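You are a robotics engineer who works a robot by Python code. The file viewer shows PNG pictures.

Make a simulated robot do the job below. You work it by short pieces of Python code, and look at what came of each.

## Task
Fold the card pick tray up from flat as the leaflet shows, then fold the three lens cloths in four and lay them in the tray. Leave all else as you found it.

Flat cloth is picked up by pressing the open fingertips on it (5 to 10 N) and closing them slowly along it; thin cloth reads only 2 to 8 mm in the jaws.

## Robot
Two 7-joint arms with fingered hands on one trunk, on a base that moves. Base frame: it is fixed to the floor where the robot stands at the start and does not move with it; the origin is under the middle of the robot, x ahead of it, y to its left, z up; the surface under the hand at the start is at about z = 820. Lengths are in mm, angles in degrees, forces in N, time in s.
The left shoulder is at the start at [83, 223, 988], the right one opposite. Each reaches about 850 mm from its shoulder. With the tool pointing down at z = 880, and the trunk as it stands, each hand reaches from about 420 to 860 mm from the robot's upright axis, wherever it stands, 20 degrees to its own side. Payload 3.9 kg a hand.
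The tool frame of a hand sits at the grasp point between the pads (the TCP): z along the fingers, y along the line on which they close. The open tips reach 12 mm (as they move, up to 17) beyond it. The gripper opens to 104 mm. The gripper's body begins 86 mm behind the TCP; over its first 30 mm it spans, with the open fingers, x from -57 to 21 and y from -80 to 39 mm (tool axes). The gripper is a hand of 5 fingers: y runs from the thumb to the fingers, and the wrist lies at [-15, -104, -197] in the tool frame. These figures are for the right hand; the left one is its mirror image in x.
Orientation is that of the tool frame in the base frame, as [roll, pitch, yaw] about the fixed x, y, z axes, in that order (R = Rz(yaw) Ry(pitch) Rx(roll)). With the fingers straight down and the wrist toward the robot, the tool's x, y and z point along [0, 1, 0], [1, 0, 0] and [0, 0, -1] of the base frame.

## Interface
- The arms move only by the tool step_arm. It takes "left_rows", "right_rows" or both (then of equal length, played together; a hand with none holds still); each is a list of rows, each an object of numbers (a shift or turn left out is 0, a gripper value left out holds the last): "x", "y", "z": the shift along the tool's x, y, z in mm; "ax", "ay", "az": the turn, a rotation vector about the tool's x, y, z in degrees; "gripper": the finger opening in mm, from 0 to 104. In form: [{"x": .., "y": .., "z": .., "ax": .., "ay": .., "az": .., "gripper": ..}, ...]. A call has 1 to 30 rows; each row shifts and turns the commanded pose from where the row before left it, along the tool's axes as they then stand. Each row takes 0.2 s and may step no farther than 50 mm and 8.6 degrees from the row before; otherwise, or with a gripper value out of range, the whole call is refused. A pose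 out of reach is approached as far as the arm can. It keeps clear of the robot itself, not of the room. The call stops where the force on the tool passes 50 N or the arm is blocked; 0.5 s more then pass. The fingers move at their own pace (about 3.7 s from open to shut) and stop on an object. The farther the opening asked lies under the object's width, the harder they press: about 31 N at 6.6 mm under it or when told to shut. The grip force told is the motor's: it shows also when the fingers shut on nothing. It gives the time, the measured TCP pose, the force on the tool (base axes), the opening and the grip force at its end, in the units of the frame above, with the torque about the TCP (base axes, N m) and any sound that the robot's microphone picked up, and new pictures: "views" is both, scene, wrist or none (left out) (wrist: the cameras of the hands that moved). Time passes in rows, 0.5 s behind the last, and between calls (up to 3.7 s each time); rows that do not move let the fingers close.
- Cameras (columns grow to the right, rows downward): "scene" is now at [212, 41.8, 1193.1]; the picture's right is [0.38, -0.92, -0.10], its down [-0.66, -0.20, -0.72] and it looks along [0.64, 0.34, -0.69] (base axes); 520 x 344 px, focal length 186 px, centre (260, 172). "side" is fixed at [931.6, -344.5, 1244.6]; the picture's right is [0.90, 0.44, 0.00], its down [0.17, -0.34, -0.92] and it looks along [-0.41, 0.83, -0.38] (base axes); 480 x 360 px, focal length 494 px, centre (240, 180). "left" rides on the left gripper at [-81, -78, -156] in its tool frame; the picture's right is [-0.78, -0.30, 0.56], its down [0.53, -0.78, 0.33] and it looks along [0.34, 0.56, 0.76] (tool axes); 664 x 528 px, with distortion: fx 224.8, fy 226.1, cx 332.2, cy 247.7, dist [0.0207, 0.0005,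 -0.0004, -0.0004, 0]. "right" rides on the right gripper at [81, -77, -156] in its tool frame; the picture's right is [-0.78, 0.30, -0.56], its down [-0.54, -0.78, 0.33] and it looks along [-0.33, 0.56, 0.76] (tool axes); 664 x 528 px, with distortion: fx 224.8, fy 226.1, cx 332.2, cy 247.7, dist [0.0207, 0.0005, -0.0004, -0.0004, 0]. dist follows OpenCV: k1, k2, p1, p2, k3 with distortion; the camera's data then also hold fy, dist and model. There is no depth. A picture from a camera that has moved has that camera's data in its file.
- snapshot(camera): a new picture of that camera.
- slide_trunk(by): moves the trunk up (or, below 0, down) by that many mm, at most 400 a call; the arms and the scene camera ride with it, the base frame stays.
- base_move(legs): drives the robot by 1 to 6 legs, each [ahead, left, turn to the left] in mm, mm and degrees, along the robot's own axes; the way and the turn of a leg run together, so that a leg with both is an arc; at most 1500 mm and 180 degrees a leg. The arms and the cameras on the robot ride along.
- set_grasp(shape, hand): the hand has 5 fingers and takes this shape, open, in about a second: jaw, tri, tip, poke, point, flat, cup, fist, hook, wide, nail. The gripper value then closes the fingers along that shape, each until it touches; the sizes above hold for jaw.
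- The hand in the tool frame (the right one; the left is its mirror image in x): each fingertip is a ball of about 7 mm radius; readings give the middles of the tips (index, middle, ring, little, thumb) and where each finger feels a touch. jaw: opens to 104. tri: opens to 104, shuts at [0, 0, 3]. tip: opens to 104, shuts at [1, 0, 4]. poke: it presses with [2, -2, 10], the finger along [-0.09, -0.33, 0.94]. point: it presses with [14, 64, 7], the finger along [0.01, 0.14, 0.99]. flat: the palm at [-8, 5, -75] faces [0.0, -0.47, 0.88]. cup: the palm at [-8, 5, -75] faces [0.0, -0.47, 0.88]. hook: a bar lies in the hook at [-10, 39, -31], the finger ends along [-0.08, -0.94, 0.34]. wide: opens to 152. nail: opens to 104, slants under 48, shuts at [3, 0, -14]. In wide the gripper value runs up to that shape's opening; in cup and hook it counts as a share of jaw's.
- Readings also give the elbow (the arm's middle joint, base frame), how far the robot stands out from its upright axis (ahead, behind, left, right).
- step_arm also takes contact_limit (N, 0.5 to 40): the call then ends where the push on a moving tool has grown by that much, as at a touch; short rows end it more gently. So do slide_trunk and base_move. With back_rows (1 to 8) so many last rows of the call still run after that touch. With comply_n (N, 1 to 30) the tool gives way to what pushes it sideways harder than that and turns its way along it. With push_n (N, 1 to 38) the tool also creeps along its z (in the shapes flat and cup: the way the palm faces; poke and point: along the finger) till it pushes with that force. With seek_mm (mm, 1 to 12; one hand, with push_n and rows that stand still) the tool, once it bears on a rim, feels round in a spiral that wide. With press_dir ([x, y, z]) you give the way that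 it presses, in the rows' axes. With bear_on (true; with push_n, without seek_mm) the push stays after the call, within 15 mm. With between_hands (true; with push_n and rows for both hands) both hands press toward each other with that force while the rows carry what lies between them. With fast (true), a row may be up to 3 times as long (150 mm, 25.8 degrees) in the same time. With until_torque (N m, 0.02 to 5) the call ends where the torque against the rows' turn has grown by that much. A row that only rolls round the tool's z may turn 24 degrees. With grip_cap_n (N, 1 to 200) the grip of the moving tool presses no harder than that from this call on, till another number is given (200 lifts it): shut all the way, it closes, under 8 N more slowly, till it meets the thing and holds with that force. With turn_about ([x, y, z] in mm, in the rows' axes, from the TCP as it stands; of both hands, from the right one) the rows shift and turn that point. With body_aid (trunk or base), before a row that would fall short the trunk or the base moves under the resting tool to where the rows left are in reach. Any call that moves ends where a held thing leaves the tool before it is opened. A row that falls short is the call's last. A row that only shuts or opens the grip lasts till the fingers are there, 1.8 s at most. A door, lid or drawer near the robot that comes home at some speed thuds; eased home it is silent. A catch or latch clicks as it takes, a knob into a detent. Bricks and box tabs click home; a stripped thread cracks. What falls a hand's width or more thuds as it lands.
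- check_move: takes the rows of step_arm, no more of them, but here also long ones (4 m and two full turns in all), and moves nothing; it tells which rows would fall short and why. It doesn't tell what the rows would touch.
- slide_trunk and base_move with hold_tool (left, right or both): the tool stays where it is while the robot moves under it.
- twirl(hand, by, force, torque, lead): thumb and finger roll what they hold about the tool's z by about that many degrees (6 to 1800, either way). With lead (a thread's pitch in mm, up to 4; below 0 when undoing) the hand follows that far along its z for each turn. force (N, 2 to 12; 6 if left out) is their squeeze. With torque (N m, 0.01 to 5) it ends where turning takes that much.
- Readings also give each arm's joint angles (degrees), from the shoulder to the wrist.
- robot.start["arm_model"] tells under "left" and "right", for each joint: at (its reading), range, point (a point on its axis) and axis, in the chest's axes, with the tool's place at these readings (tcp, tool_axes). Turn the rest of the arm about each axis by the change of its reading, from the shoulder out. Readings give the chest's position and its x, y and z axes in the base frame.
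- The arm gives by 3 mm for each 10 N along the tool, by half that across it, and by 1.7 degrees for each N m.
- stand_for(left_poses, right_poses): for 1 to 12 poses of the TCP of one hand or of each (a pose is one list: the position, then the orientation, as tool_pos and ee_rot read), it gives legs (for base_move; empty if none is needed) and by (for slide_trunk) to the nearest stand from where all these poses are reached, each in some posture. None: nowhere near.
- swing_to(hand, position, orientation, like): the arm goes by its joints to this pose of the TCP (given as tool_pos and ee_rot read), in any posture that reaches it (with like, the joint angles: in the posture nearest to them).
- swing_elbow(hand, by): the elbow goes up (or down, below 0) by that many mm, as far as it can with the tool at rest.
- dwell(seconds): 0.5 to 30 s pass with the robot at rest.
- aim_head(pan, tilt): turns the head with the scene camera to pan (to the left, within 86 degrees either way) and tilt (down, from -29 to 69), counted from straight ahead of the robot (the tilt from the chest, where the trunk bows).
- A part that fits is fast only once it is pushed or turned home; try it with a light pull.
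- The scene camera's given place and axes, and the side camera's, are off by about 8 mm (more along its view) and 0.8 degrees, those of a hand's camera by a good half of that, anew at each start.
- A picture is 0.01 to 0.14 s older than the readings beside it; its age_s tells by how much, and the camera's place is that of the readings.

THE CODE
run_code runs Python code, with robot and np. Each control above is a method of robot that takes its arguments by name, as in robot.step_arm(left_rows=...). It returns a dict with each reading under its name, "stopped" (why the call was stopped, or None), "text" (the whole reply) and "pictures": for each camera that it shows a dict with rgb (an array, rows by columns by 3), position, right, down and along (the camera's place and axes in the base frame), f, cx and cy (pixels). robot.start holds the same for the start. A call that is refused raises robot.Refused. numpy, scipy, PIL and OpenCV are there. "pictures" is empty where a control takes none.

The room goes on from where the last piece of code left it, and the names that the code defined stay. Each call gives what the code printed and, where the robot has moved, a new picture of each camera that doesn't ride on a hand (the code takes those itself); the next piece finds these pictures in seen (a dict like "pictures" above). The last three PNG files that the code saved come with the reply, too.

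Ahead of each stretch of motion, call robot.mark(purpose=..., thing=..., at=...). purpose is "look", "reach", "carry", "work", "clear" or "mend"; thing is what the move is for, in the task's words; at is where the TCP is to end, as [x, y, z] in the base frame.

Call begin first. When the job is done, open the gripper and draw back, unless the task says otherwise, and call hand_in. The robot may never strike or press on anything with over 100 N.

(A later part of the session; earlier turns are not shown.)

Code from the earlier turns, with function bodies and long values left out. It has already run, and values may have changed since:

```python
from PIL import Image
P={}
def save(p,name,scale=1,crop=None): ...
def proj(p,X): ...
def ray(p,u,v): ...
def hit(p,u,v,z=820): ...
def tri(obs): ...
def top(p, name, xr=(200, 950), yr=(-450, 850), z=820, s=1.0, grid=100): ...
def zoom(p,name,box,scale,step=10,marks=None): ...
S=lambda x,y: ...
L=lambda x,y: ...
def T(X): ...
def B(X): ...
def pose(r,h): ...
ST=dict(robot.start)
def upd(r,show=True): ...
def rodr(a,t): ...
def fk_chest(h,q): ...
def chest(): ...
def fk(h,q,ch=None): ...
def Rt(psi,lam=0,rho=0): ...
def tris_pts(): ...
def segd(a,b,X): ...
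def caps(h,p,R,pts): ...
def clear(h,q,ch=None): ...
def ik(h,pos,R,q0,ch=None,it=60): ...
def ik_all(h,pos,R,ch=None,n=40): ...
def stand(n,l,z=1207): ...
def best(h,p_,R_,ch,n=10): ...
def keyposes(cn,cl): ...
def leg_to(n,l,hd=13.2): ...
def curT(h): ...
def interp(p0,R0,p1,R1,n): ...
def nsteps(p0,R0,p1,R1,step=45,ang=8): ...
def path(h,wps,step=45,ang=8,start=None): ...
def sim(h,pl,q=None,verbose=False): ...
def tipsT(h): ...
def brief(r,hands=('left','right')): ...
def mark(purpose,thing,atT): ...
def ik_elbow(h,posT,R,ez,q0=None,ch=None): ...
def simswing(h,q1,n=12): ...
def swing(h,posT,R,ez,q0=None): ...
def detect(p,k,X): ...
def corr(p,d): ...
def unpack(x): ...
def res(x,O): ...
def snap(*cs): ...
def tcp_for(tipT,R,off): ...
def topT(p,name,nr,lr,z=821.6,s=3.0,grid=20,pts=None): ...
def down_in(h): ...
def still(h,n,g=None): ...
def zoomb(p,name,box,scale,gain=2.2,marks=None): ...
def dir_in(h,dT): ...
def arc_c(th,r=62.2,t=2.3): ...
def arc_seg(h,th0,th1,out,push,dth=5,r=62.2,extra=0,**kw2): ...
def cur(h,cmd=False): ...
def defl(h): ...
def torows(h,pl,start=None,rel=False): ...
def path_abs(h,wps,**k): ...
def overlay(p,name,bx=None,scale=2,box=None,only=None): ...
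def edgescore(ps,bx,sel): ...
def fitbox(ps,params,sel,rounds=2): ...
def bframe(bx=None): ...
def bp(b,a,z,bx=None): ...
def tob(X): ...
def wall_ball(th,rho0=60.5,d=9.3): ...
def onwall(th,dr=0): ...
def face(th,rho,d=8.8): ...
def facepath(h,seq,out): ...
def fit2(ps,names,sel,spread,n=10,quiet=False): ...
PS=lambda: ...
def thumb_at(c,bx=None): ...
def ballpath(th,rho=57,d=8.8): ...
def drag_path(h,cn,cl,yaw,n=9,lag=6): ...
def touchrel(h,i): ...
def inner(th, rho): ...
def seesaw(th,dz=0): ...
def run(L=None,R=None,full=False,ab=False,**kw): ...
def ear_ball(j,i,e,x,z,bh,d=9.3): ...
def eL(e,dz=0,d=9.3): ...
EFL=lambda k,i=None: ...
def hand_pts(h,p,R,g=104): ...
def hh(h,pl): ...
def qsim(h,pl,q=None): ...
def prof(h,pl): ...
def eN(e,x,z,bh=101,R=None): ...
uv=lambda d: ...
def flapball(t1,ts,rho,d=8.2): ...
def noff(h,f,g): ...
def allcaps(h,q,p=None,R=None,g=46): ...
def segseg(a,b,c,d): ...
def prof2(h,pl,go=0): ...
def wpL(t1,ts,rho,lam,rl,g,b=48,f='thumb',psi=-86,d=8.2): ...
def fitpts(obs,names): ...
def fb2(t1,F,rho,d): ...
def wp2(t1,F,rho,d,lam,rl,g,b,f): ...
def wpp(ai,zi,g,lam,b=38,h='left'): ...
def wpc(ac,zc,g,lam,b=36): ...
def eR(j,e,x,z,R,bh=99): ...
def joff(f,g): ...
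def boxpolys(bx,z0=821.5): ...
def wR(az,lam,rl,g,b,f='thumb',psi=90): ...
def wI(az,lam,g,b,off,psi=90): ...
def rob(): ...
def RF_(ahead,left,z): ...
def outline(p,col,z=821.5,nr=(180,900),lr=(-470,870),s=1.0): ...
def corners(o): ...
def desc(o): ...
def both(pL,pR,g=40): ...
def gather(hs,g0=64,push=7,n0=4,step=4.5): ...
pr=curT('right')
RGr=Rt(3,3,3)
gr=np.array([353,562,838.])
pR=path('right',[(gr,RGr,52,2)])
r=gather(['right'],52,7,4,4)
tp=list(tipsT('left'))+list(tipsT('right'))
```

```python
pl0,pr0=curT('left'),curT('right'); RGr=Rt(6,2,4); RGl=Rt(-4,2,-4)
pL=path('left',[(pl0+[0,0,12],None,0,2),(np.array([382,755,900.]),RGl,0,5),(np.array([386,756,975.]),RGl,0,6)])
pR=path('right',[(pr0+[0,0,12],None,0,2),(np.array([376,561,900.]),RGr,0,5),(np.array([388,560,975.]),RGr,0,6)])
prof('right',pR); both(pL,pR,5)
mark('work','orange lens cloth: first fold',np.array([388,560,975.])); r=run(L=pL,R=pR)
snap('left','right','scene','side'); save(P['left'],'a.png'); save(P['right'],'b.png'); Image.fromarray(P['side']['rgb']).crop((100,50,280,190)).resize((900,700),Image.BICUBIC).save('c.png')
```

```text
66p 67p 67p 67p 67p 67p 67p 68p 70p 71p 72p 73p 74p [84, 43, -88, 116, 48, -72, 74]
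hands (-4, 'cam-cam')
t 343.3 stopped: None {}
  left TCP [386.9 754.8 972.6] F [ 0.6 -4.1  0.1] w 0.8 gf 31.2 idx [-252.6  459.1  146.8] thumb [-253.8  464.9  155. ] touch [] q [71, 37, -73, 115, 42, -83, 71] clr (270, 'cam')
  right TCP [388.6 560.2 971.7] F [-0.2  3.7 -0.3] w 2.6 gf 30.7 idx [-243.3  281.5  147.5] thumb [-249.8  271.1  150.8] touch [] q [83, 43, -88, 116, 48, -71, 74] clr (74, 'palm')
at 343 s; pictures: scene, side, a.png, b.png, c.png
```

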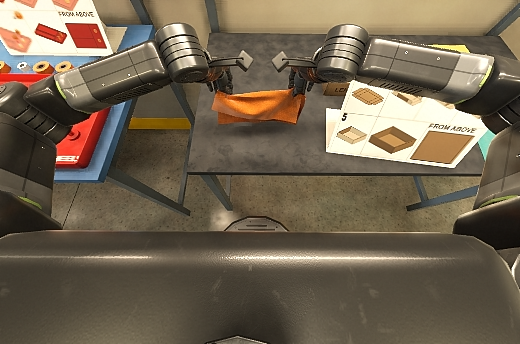

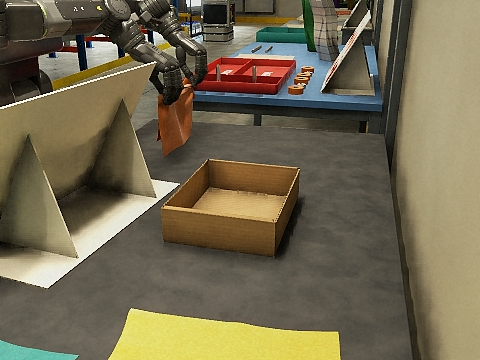

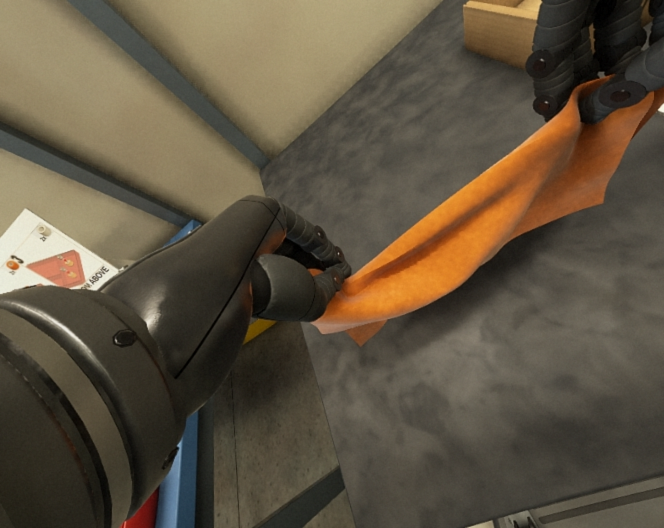

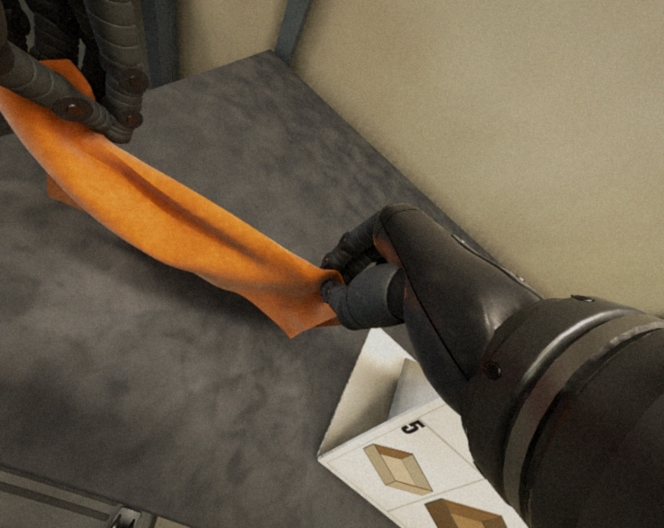

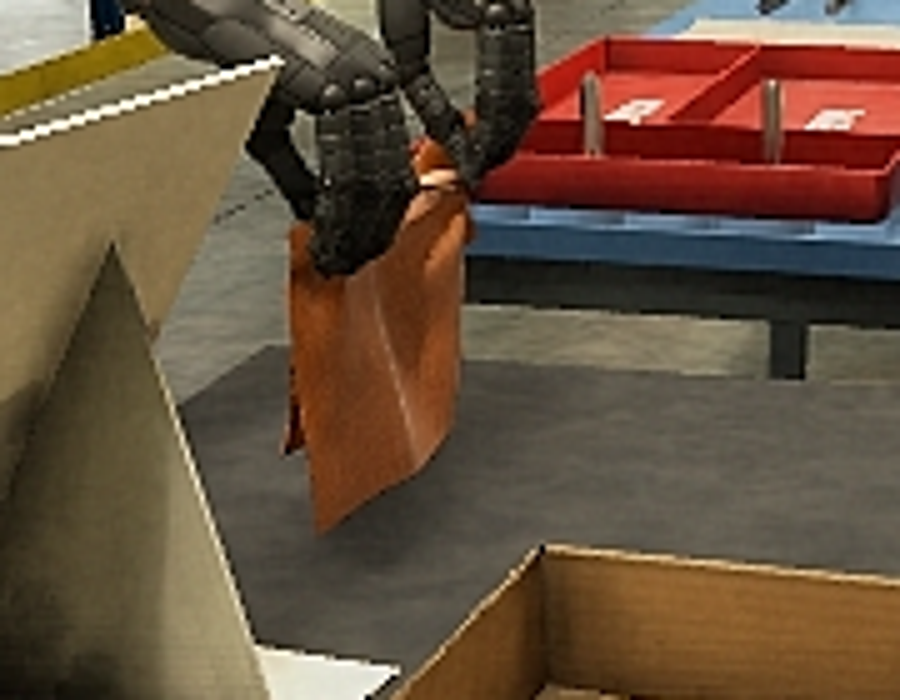

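```python
Image.fromarray(P['scene']['rgb']).crop((195,60,325,140)).resize((1040,640),Image.BICUBIC).save('a.png')
def tri2(obs):
    A=np.zeros((3,3)); b=np.zeros(3); rs=[]
    for c,u in obs:
        d=ray(P[c],*u); d=d/np.linalg.norm(d); M=np.eye(3)-np.outer(d,d); A+=M; b+=M@P[c]['position']; rs.append((M,P[c]['position']))
    X=np.linalg.solve(A,b); return T(X).round(1),[round(float(np.linalg.norm(M@(X-o))),1) for M,o in rs]
print(tri2([('left',(604,204)),('right',(291,337)),('side',(157,141))]))
print(tri2([('left',(604,204)),('right',(291,337))]))
print(tri2([('left',(361,346)),('right',(48,196))]))
def onplane(c,u,axis,val):
    d=T(ray(P[c],*u)*1000); o=T(P[c]['position']); return (o+d*(val-o[axis])/d[axis]).round(1)
print(onplane('side',(164,156.6),1,518),onplane('side',(157,141),1,525),onplane('left',(322,333),1,800),onplane('left',(322,333),0,370))
```

```text
(array([366.5, 536. , 868.6]), [0.7, 0.6, 0.8])
(array([367. , 534.3, 865.2]), [0.2, 0.2])
(array([363.9, 797.2, 860.5]), [0.4, 0.4])
[390.5 518.  836.6] [372.  525.  872.7] [373.1 800.  935.5] [370.  795.5 943.6]
at 343 s; pictures: a.png
```

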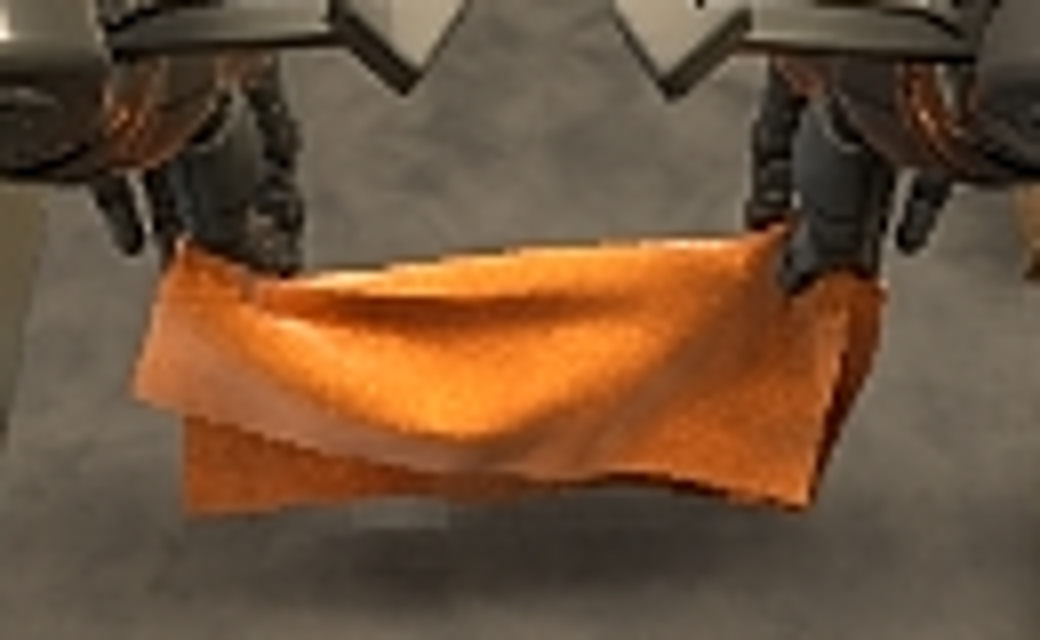

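```python
def lay(l,R): return [(np.array([n,l,z],float),R,0) for n,z in((400,968),(412,958),(412,946),(406,932),(396,917),(383,902),(368,887),(351,873),(333,860),(314,849),(296,841),(284,837))]
def comb(l,R): return [(np.array([n,l,z],float),R,g) for n,z,g in((282,837,6),(279,838,12),(275,839,18),(270,839,24),(264,839,30),(256,839,35),(246,839,40),(236,840,44),(228,848,44),(228,875,44),(240,905,44))]
R2r=Rt(6,-3,4); R2l=Rt(-4,-3,-4)
pL=path('left',lay(754,RGl)); pR=path('right',lay(561,RGr)); prof('right',pR+path('right',comb(561,R2r),start=pR[-1][:2])); prof('left',pL+path('left',comb(754,R2l),start=pL[-1][:2]))
mark('work','orange lens cloth: first fold',np.array([284,561,837.])); r=run(L=pL,R=pR)
snap('left','right','scene'); tp=list(tipsT('left'))+list(tipsT('right'))
topT(P['left'],'a.png',(200,500),(480,860),821.5,2.4,20,pts=tp); topT(P['right'],'b.png',(200,500),(480,860),821.5,2.4,20,pts=tp);
```

```text
74p 72p 70p 69p 68p 68p 67p 66p 66p 66p 67p 69p 68p 69p 70p 71p 73p 75p 79p 84p 90p 100p 104p [71, 47, -94, 139, 33, -84, 90]
264c 258c 255c 253c 253c 253c 254c 256c 259c 263c 267c 271c 267c 269c 271c 273c 276c 279c 284c 290c 296c 306c 310c [57, 40, -79, 137, 29, -94, 85]
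t 346.3 stopped: None {}
  left TCP [284.7 755.3 836.8] F [ 0.6 -2.9  0.2] w 0.8 gf 30.5 idx [-354.7  455.3   11. ] thumb [-355.9  461.1   19.3] touch [] q [52, 40, -86, 125, 15, -80, 85] clr (271, 'cam')
  right TCP [283.7 561.7 838.3] F [-0.1  3.1  0.8] w 2.6 gf 31.0 idx [-348.2  278.4   14.1] thumb [-354.6  268.2   17.4] touch [] q [63, 45, -97, 127, 18, -73, 90] clr (69, 'palm')
at 346 s; pictures: scene, side, a.png, b.png
```

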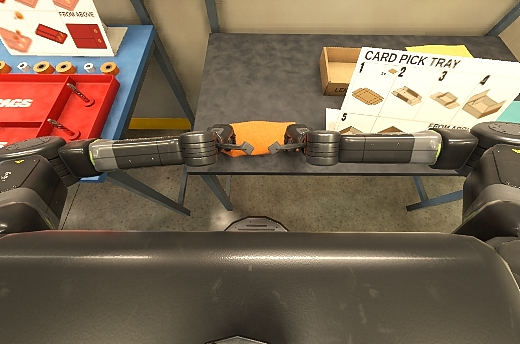

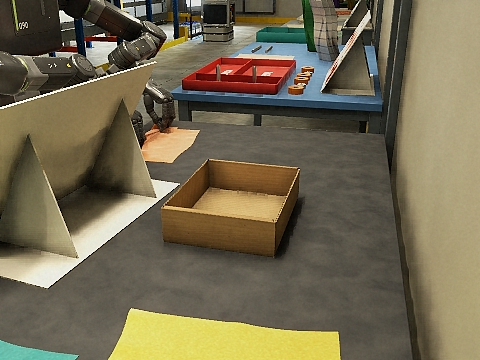

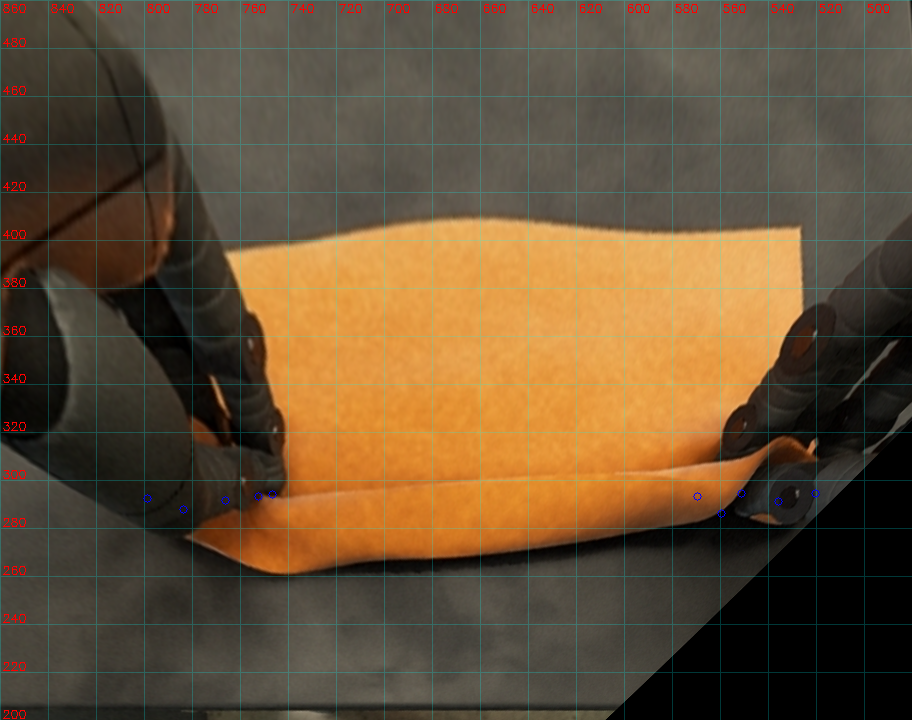

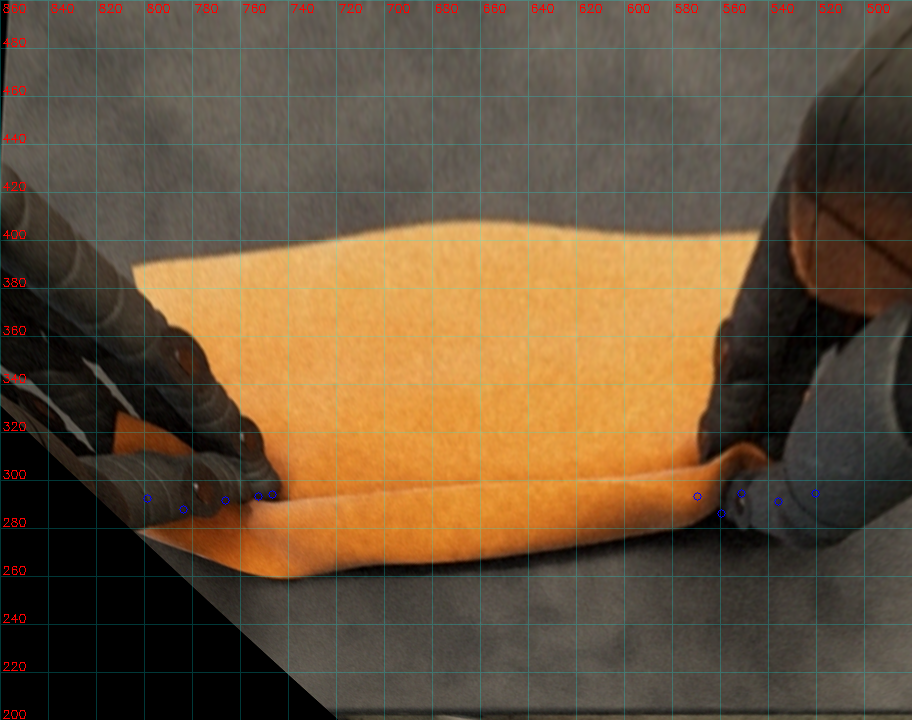

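```python
pL=path('left',comb(755,R2l)); pR=path('right',comb(561,R2r))
mark('clear','orange lens cloth',np.array([240,561,905.])); r=run(L=pL,R=pR)
snap('left','right','scene'); tp=list(tipsT('left'))+list(tipsT('right'))
topT(P['left'],'a.png',(200,500),(480,860),821.5,2.4,20); topT(P['right'],'b.png',(200,500),(480,860),821.5,2.4,20); Image.fromarray(P['side']['rgb'] if False else robot.snapshot(camera='side')['pictures']['side']['rgb']).crop((100,80,260,190)).resize((960,660),Image.BICUBIC).save('c.png')
```

```text
t 349.1 stopped: None {}
  left TCP [239.8 756.  904.3] F [ 0.7 -0.2  0.2] w 42.9 gf 0.0 idx [-380.8  456.1   78.2] thumb [-439.7  463.3   81.3] touch [] q [57, 41, -80, 137, 29, -94, 85] clr (312, 'cam')
  right TCP [239.5 559.9 903.9] F [-0.3 -0.2 -0.2] w 44.2 gf 0.1 idx [-374.2  277.    76.6] thumb [-431.4  262.4   80.3] touch [] q [70, 47, -93, 139, 32, -83, 90] clr (104, 'palm')
at 349 s; pictures: scene, side, a.png, b.png, c.png
```

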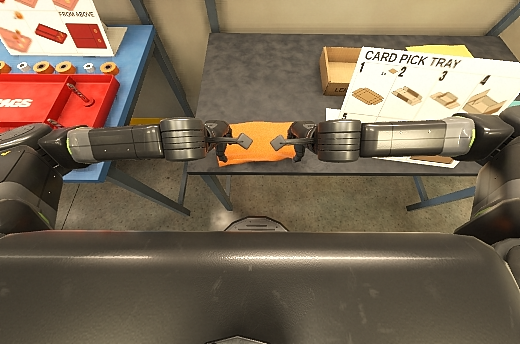

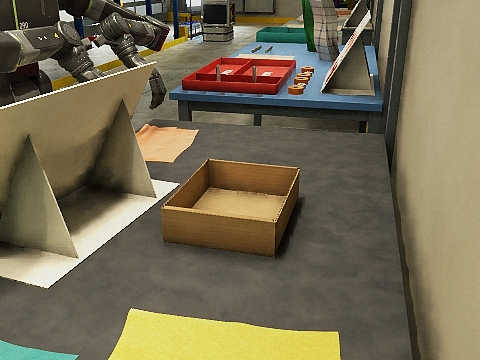

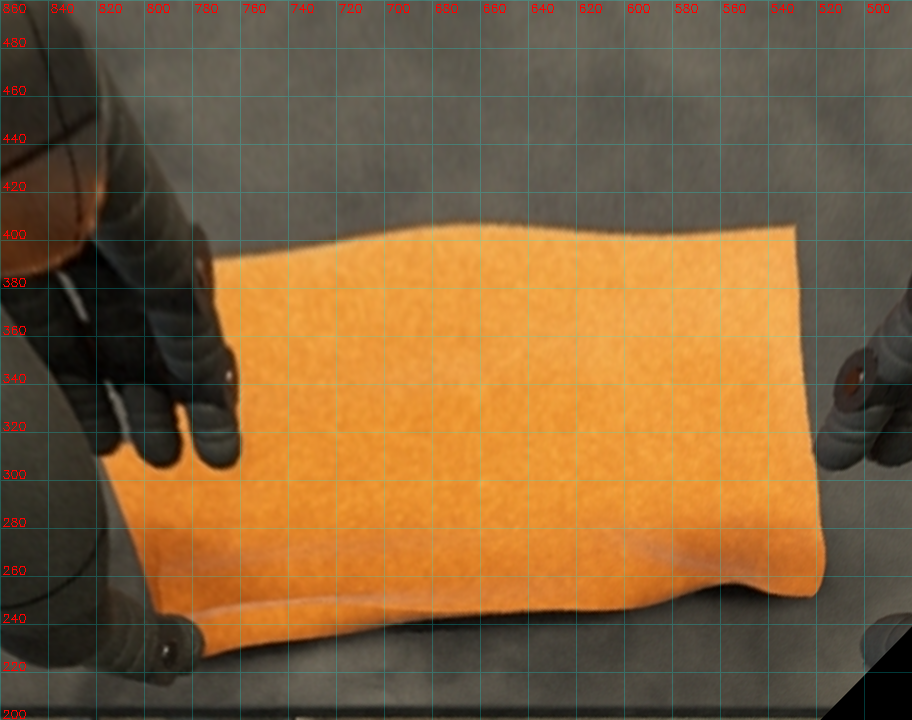

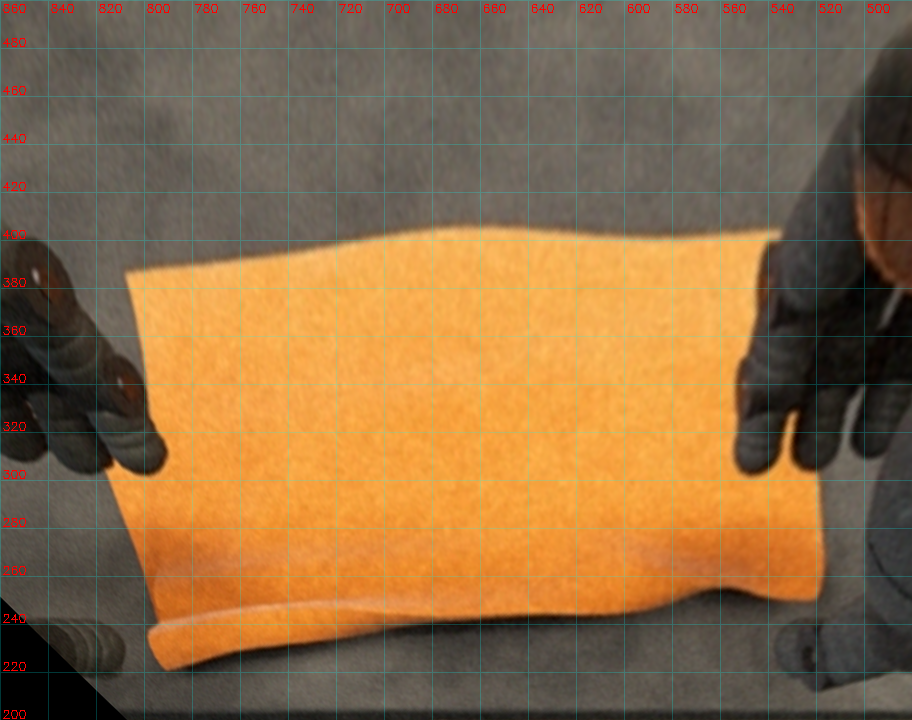

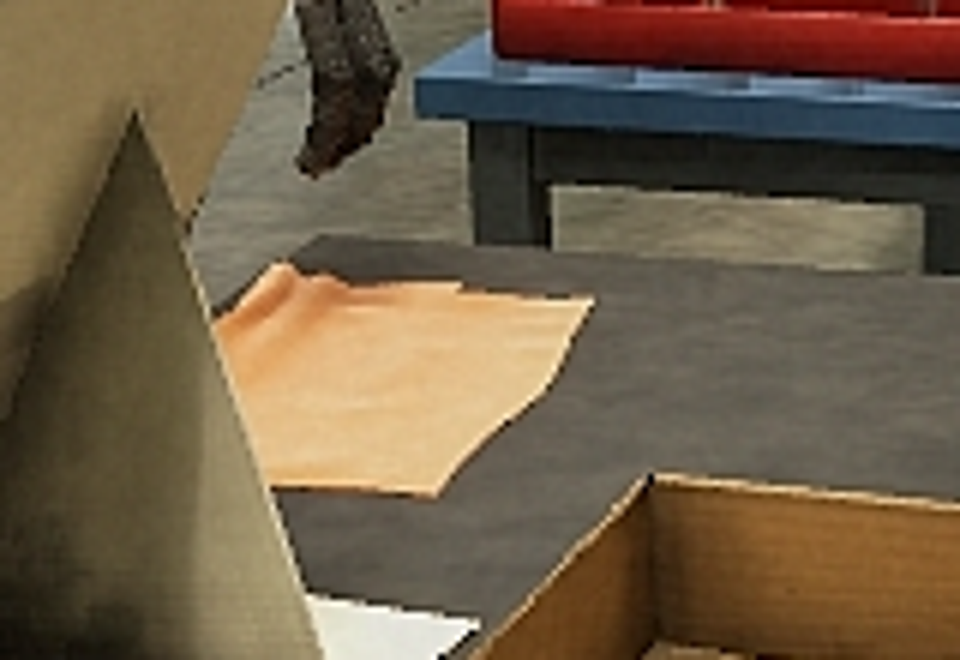

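```python
snap('scene','side','left','right')
save(P['scene'],'s') if False else None
```

```text
at 349 s; pictures: none, as the robot has not moved
```

```python
save(P['left'],'a.png',1.5); save(P['right'],'b.png',1.5); save(P['scene'],'c.png',2)
```

```text
at 349 s; pictures: a.png, b.png, c.png
```

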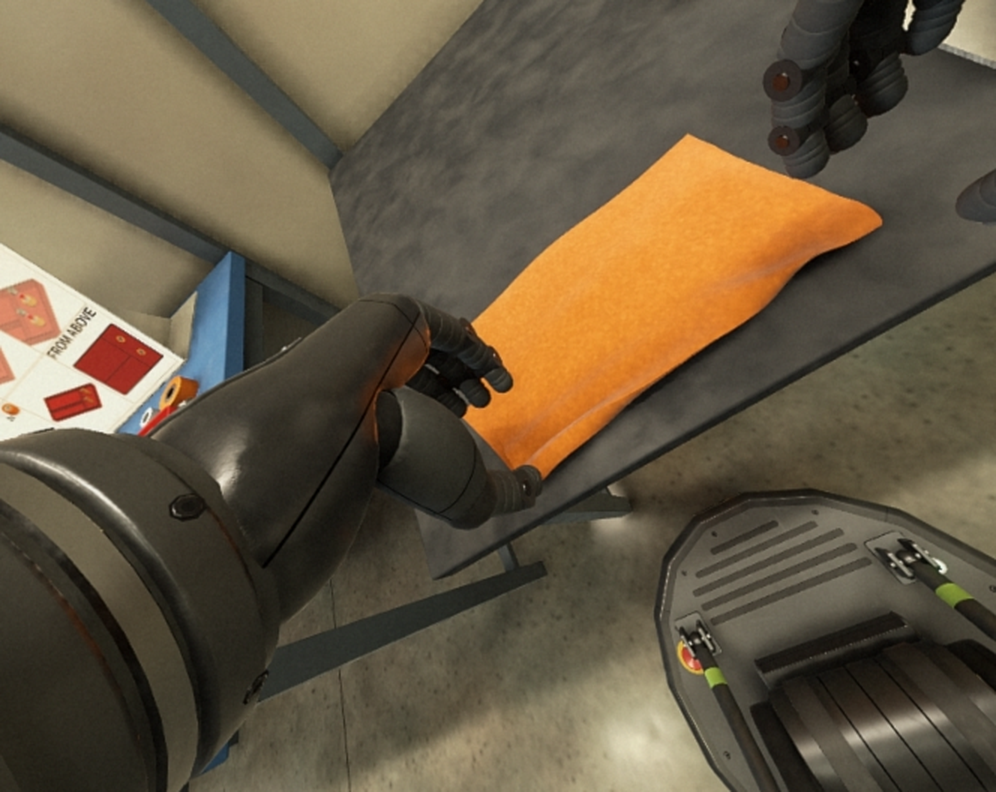

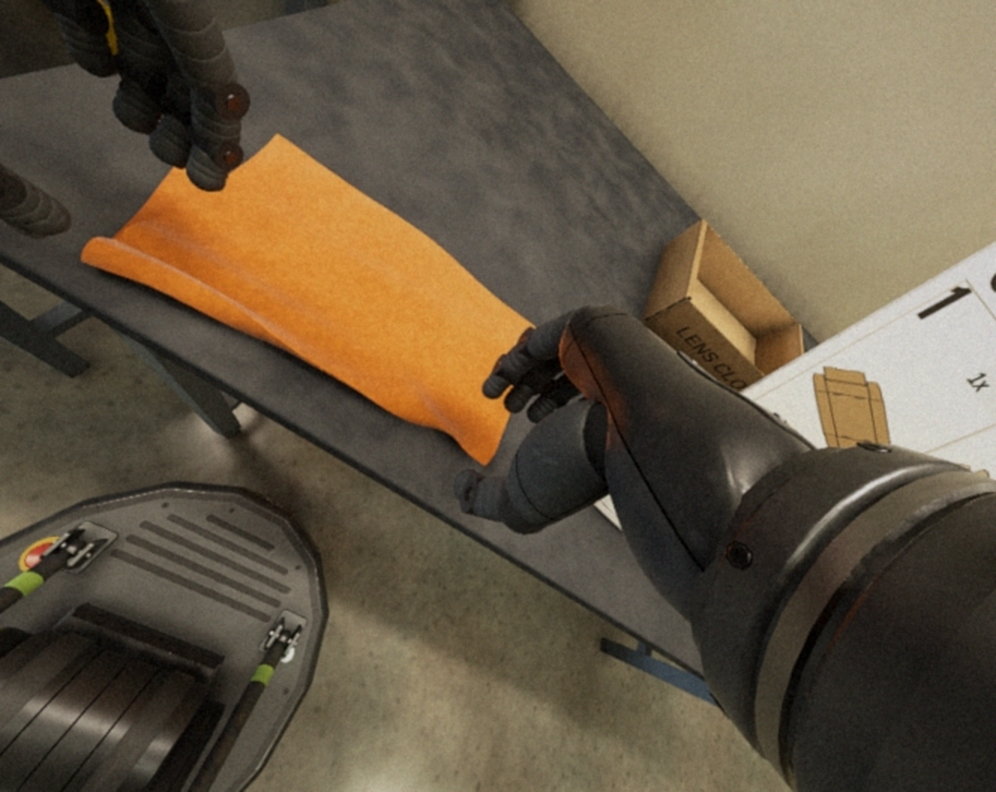

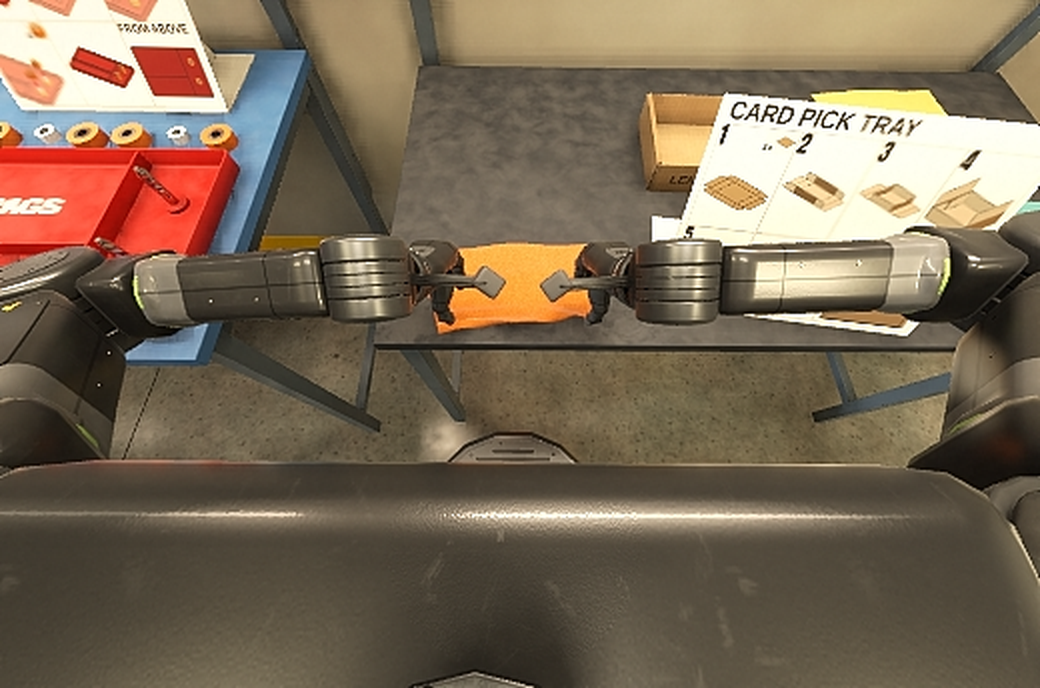

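```python
topT(P['left'],'a.png',(190,450),(490,870),z=824,s=3); topT(P['right'],'b.png',(190,450),(490,870),z=824,s=3)
save(P['right'],'c.png',4,crop=(30,80,380,330))
```

```text
at 349 s; pictures: a.png, b.png, c.png
```

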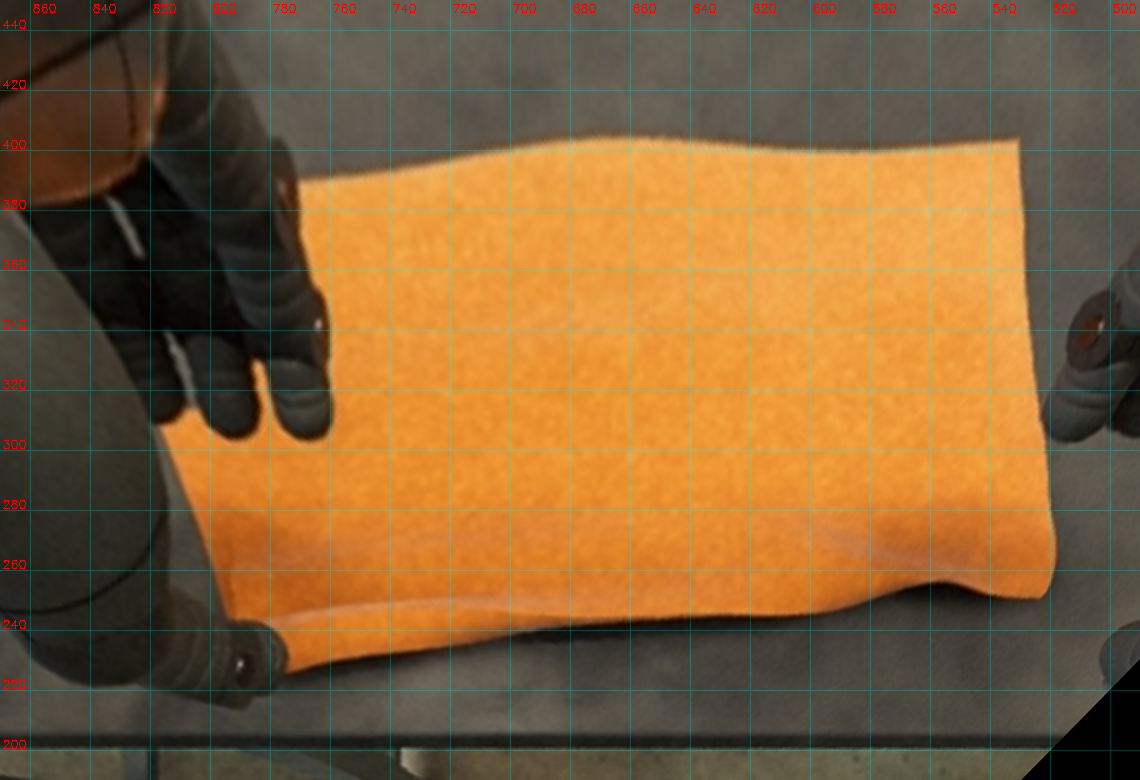

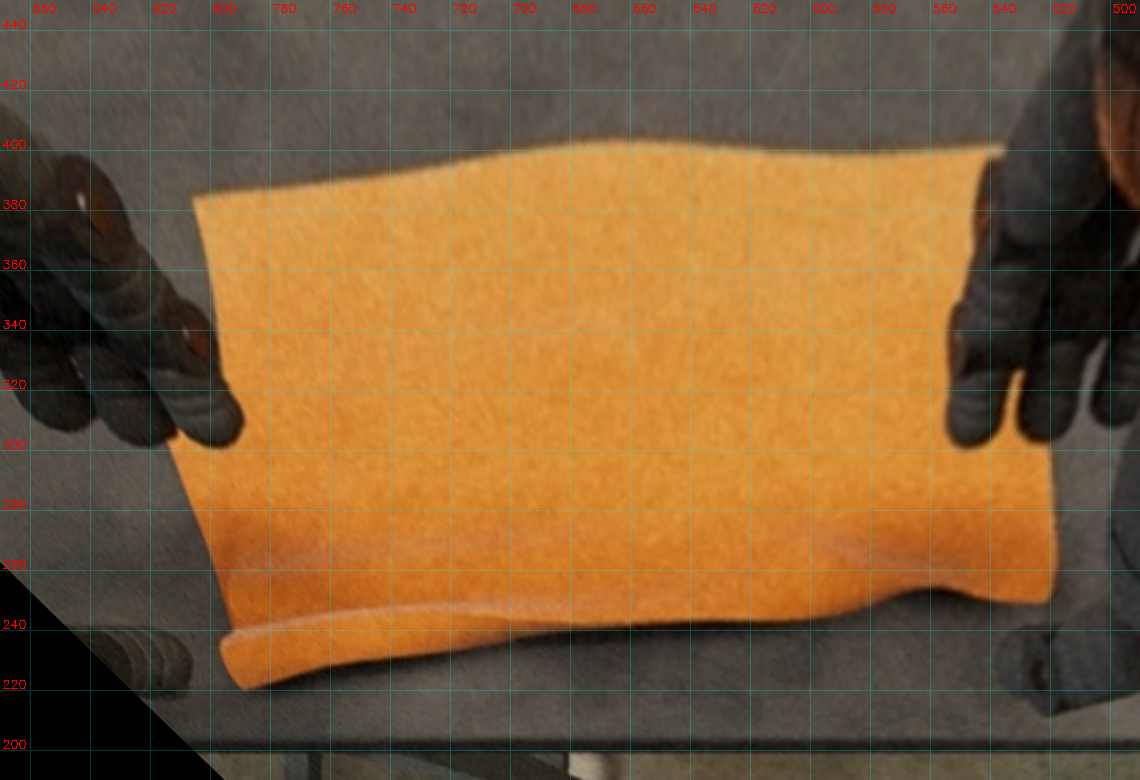

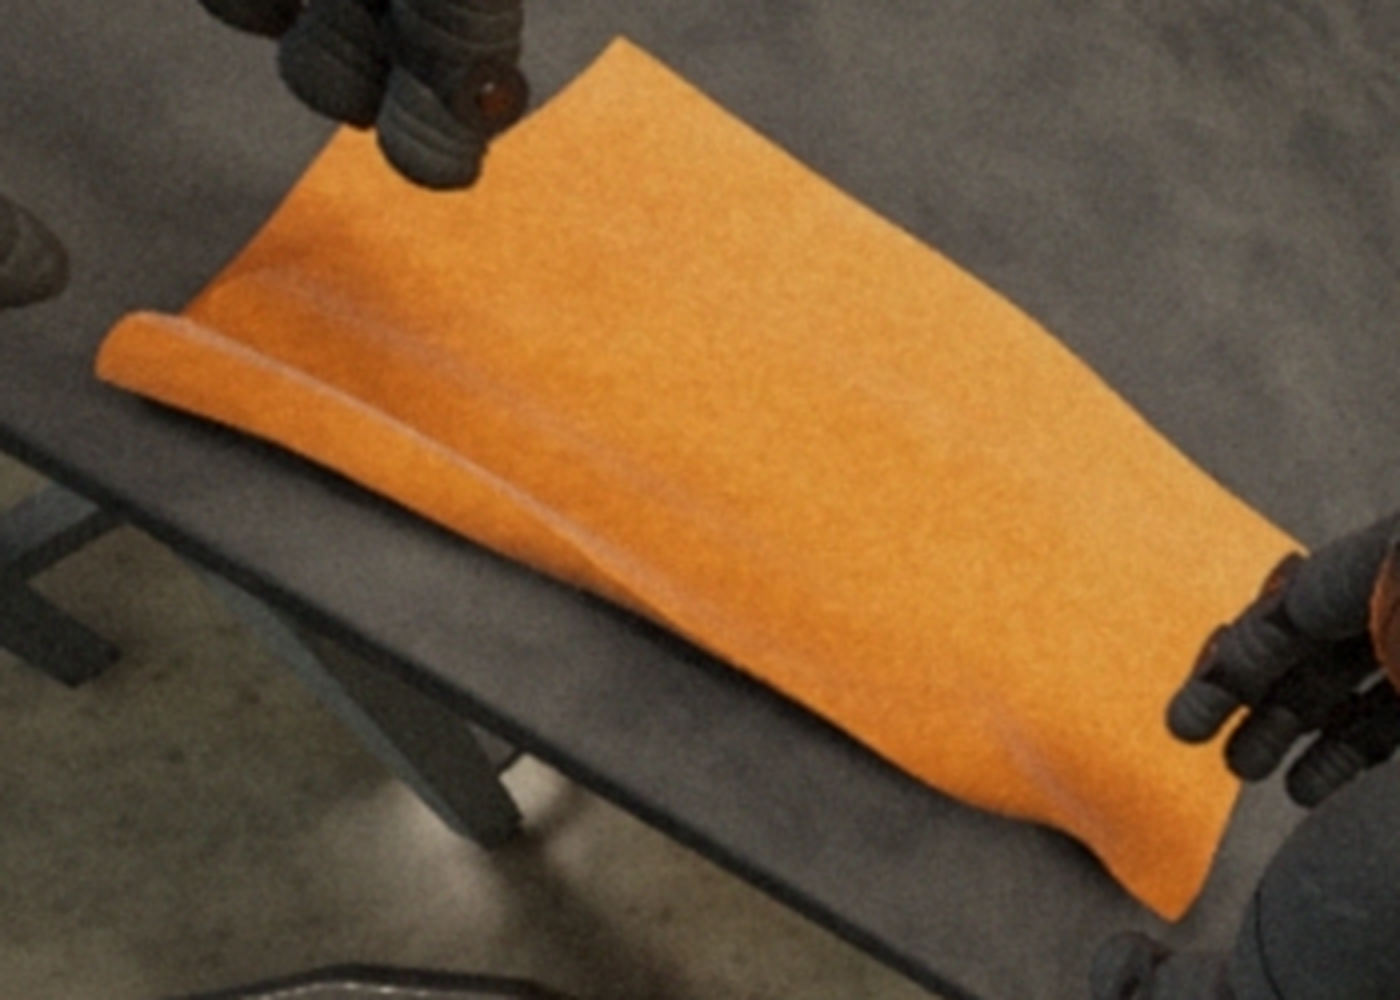

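```python
RL=Rt(4,3,-3); RR=Rt(5,3,3)
pL=path('left',[((345,772,885),RL,36),((359,774,852),RL,36),((359,774,838),RL,36,2)])
pR=path('right',[((358,562,885),RR,36),((372,562,852),RR,36),((372,562,838),RR,36,2)])
print(len(pL),len(pR)); prof('left',pL); prof('right',pR); both(pL,pR,36)
print(tipsT('left'),tipsT('right'))
```

```text
6 6
293c 275c 261c 250c 249c 247c [55, 37, -81, 113, 19, -79, 83]
85p 73p 70p 66w 64w 62w [67, 40, -94, 111, 25, -65, 83]
hands (-6, 'cam-cam')
[[268.  748.3 899.7]
 [269.7 765.  898.4]
 [271.3 781.9 900.6]
 [275.4 797.4 911.9]
 [209.5 758.  902.8]] [[267.  569.1 898.1]
 [269.2 552.1 897.1]
 [272.5 535.2 900.2]
 [277.2 519.5 911.5]
 [209.3 556.9 901.8]]
at 349 s; pictures: none, as the robot has not moved
```

```python
both([cur('left')+(44,)],[cur('right')+(44,)],44)
for a,b,c,d in [(0,-4,6,4),(-2,-4,6,4),(0,-3,7,3),(2,-4,8,4),(-3,-2,6,2)]:
    RL=Rt(a,3,b); RR=Rt(c,3,d)
    pL=path('left',[((345,774,885),RL,36),((359,776,852),RL,36),((359,776,838),RL,36,2)])
    pR=path('right',[((358,560,885),RR,36),((372,560,852),RR,36),((372,560,838),RR,36,2)])
    print(a,b,c,d,end=' '); both(pL[-2:],pR[-2:],36); both(pL,pR,36)
```

```text
hands (-1, 'cam-cam')
0 -4 6 4 hands (15, 'cam-cam')
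hands (4, 'cam-cam')
-2 -4 6 4 hands (19, 'cam-cam')
hands (5, 'cam-cam')
0 -3 7 3 hands (11, 'cam-cam')
hands (3, 'cam-cam')
2 -4 8 4 hands (16, 'cam-cam')
hands (4, 'cam-cam')
-3 -2 6 2 hands (9, 'cam-cam')
hands (2, 'cam-cam')
at 349 s; pictures: none, as the robot has not moved
```

```python
def tipsTool(h):
    p,R=cur(h); return np.round((np.array([B(t) for t in tipsT(h)])-p)@R,1)
print(tipsTool('right'))
RL=Rt(0,3,-4); RR=Rt(6,3,4)
pL=path('left',[((345,775,885),RL,36),((359,776,852),RL,36),((359,776,838),RL,36,2)])
pR=path('right',[((358,560,885),RR,36),((372,560,852),RR,36),((372,560,838),RR,36,2)])
mark('mend','orange lens cloth',(372,560,838))
r=run(L=pL,R=pR)
print(tipsT('left'),tipsT('right')); print(tipsTool('right'))
snap('left','right')
save(P['left'],'a.png',3,crop=(280,120,620,400)); save(P['right'],'b.png',3,crop=(44,120,384,400))
```

```text
[[  5.9  28.6   4.8]
 [-11.2  29.    4.6]
 [-28.1  30.4   0.3]
 [-43.4  32.9 -12.3]
 [ -0.1 -30.2   3.6]]
t 351.2 stopped: None {}
  left TCP [358.8 776.1 837. ] F [ 0.5 -0.2  0.3] w 34.8 gf 0.1 idx [-265.1  482.4   13.8] thumb [-317.1  487.8   11.3] touch [] q [55, 40, -81, 114, 21, -73, 80] clr (260, 'cam')
  right TCP [371.6 560.2 837.3] F [-0.2 -0.1  0.2] w 34.1 gf 0.1 idx [-245.8  282.1   13.8] thumb [-294.   269.3   11.3] touch [] q [68, 41, -95, 111, 26, -63, 82] clr (56, 'wrist')
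[[384.7 769.6 835.3]
 [384.  786.9 833.9]
 [384.9 804.3 835.5]
 [386.2 819.7 847.7]
 [333.  777.2 832.8]] [[395.5 568.7 835.3]
 [399.3 553.1 833.8]
 [400.9 535.1 837.2]
 [404.1 520.9 847.4]
 [346.8 558.  832.8]]
[[  5.7  24.5   3.5]
 [-10.3  26.6   4.1]
 [-28.1  26.4  -0.5]
 [-41.8  28.6 -11.6]
 [  0.2 -25.1   3.3]]
at 351 s; pictures: scene, side, a.png, b.png
```

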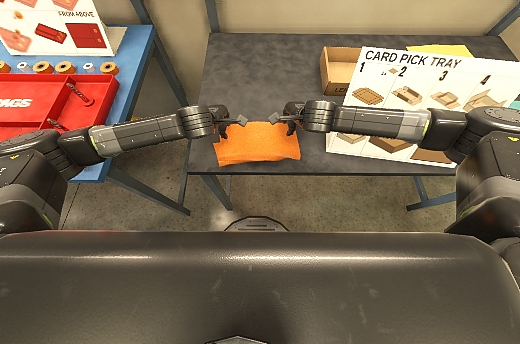

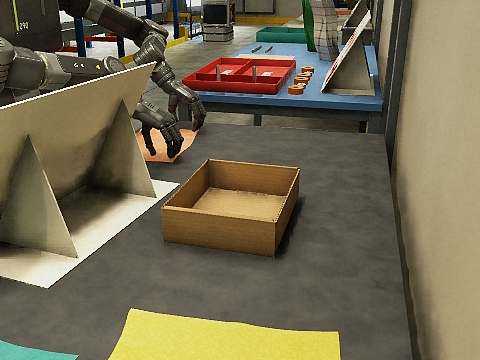

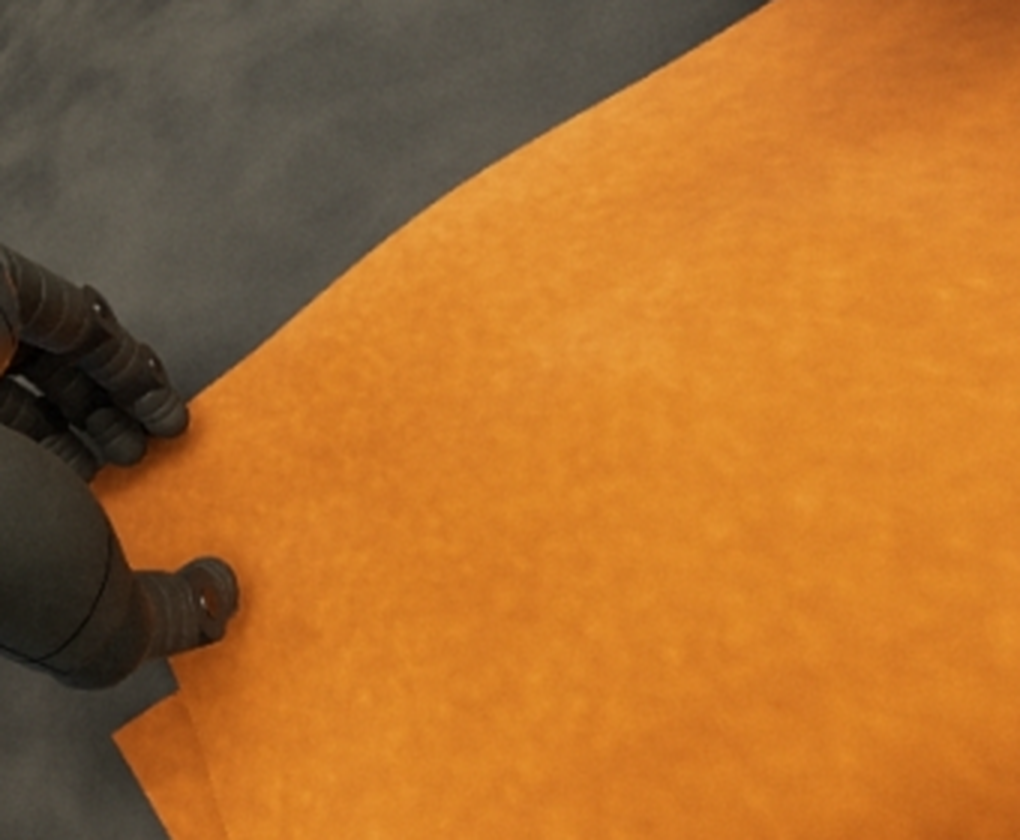

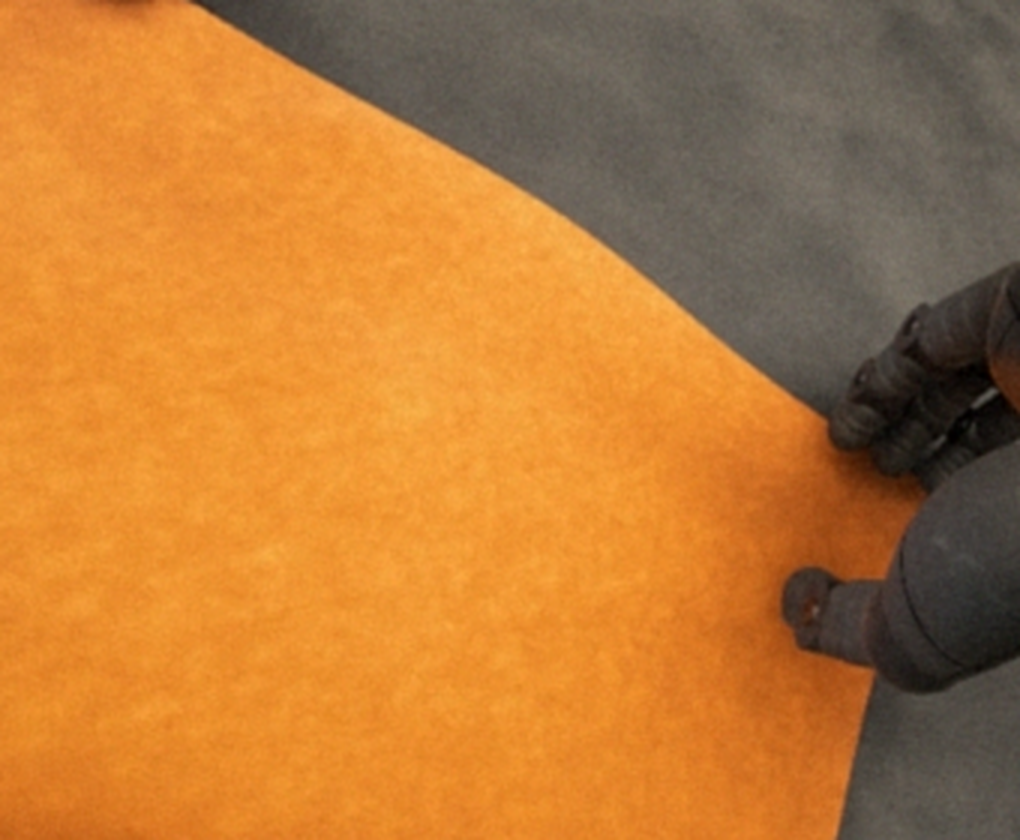

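```python
print('lower corner',T(hit(P['left'],280+113/3,120+737/3,822)))
r=gather(['left','right'],g0=36,push=6.5,n0=4,step=4)
print(tipsT('left'),tipsT('right'))
snap('left','right')
save(P['left'],'a.png',3,crop=(280,120,620,400)); save(P['right'],'b.png',3,crop=(44,120,384,400))
```

```text
lower corner [312.9 818.4 822. ]
t 357.4 stopped: stopped in row 10 (right hand): the held thing left the tool; the commanded pose is now the measured one {'stopped in row 10 (right hand)': 'the held thing left the tool; the commanded pose is now the measured one'}
  left TCP [360.1 774.7 831.5] F [ 0.2 -0.4  3.3] w 9.6 gf 13.6 idx [-279.7  481.9    7.6] thumb [-293.2  485.5    9.9] touch [] q [54, 39, -80, 112, 20, -73, 80] clr (257, 'cam')
  right TCP [371.8 561.1 833. ] F [ 1.1 -0.6  5.9] w 10.4 gf 0.2 idx [-255.   281.9    8.2] thumb [-279.6  272.2    9. ] touch [] q [67, 41, -95, 110, 25, -63, 82] clr (56, 'wrist')
[[370.1 769.8 829.1]
 [370.1 785.6 829.3]
 [366.7 802.7 829.6]
 [368.5 818.  841.1]
 [356.8 773.9 831.4]] [[386.3 568.9 829.7]
 [386.1 552.1 829.3]
 [389.2 534.9 831.6]
 [392.  520.4 843. ]
 [361.3 560.3 830.5]]
at 357 s; pictures: scene, side, a.png, b.png
```

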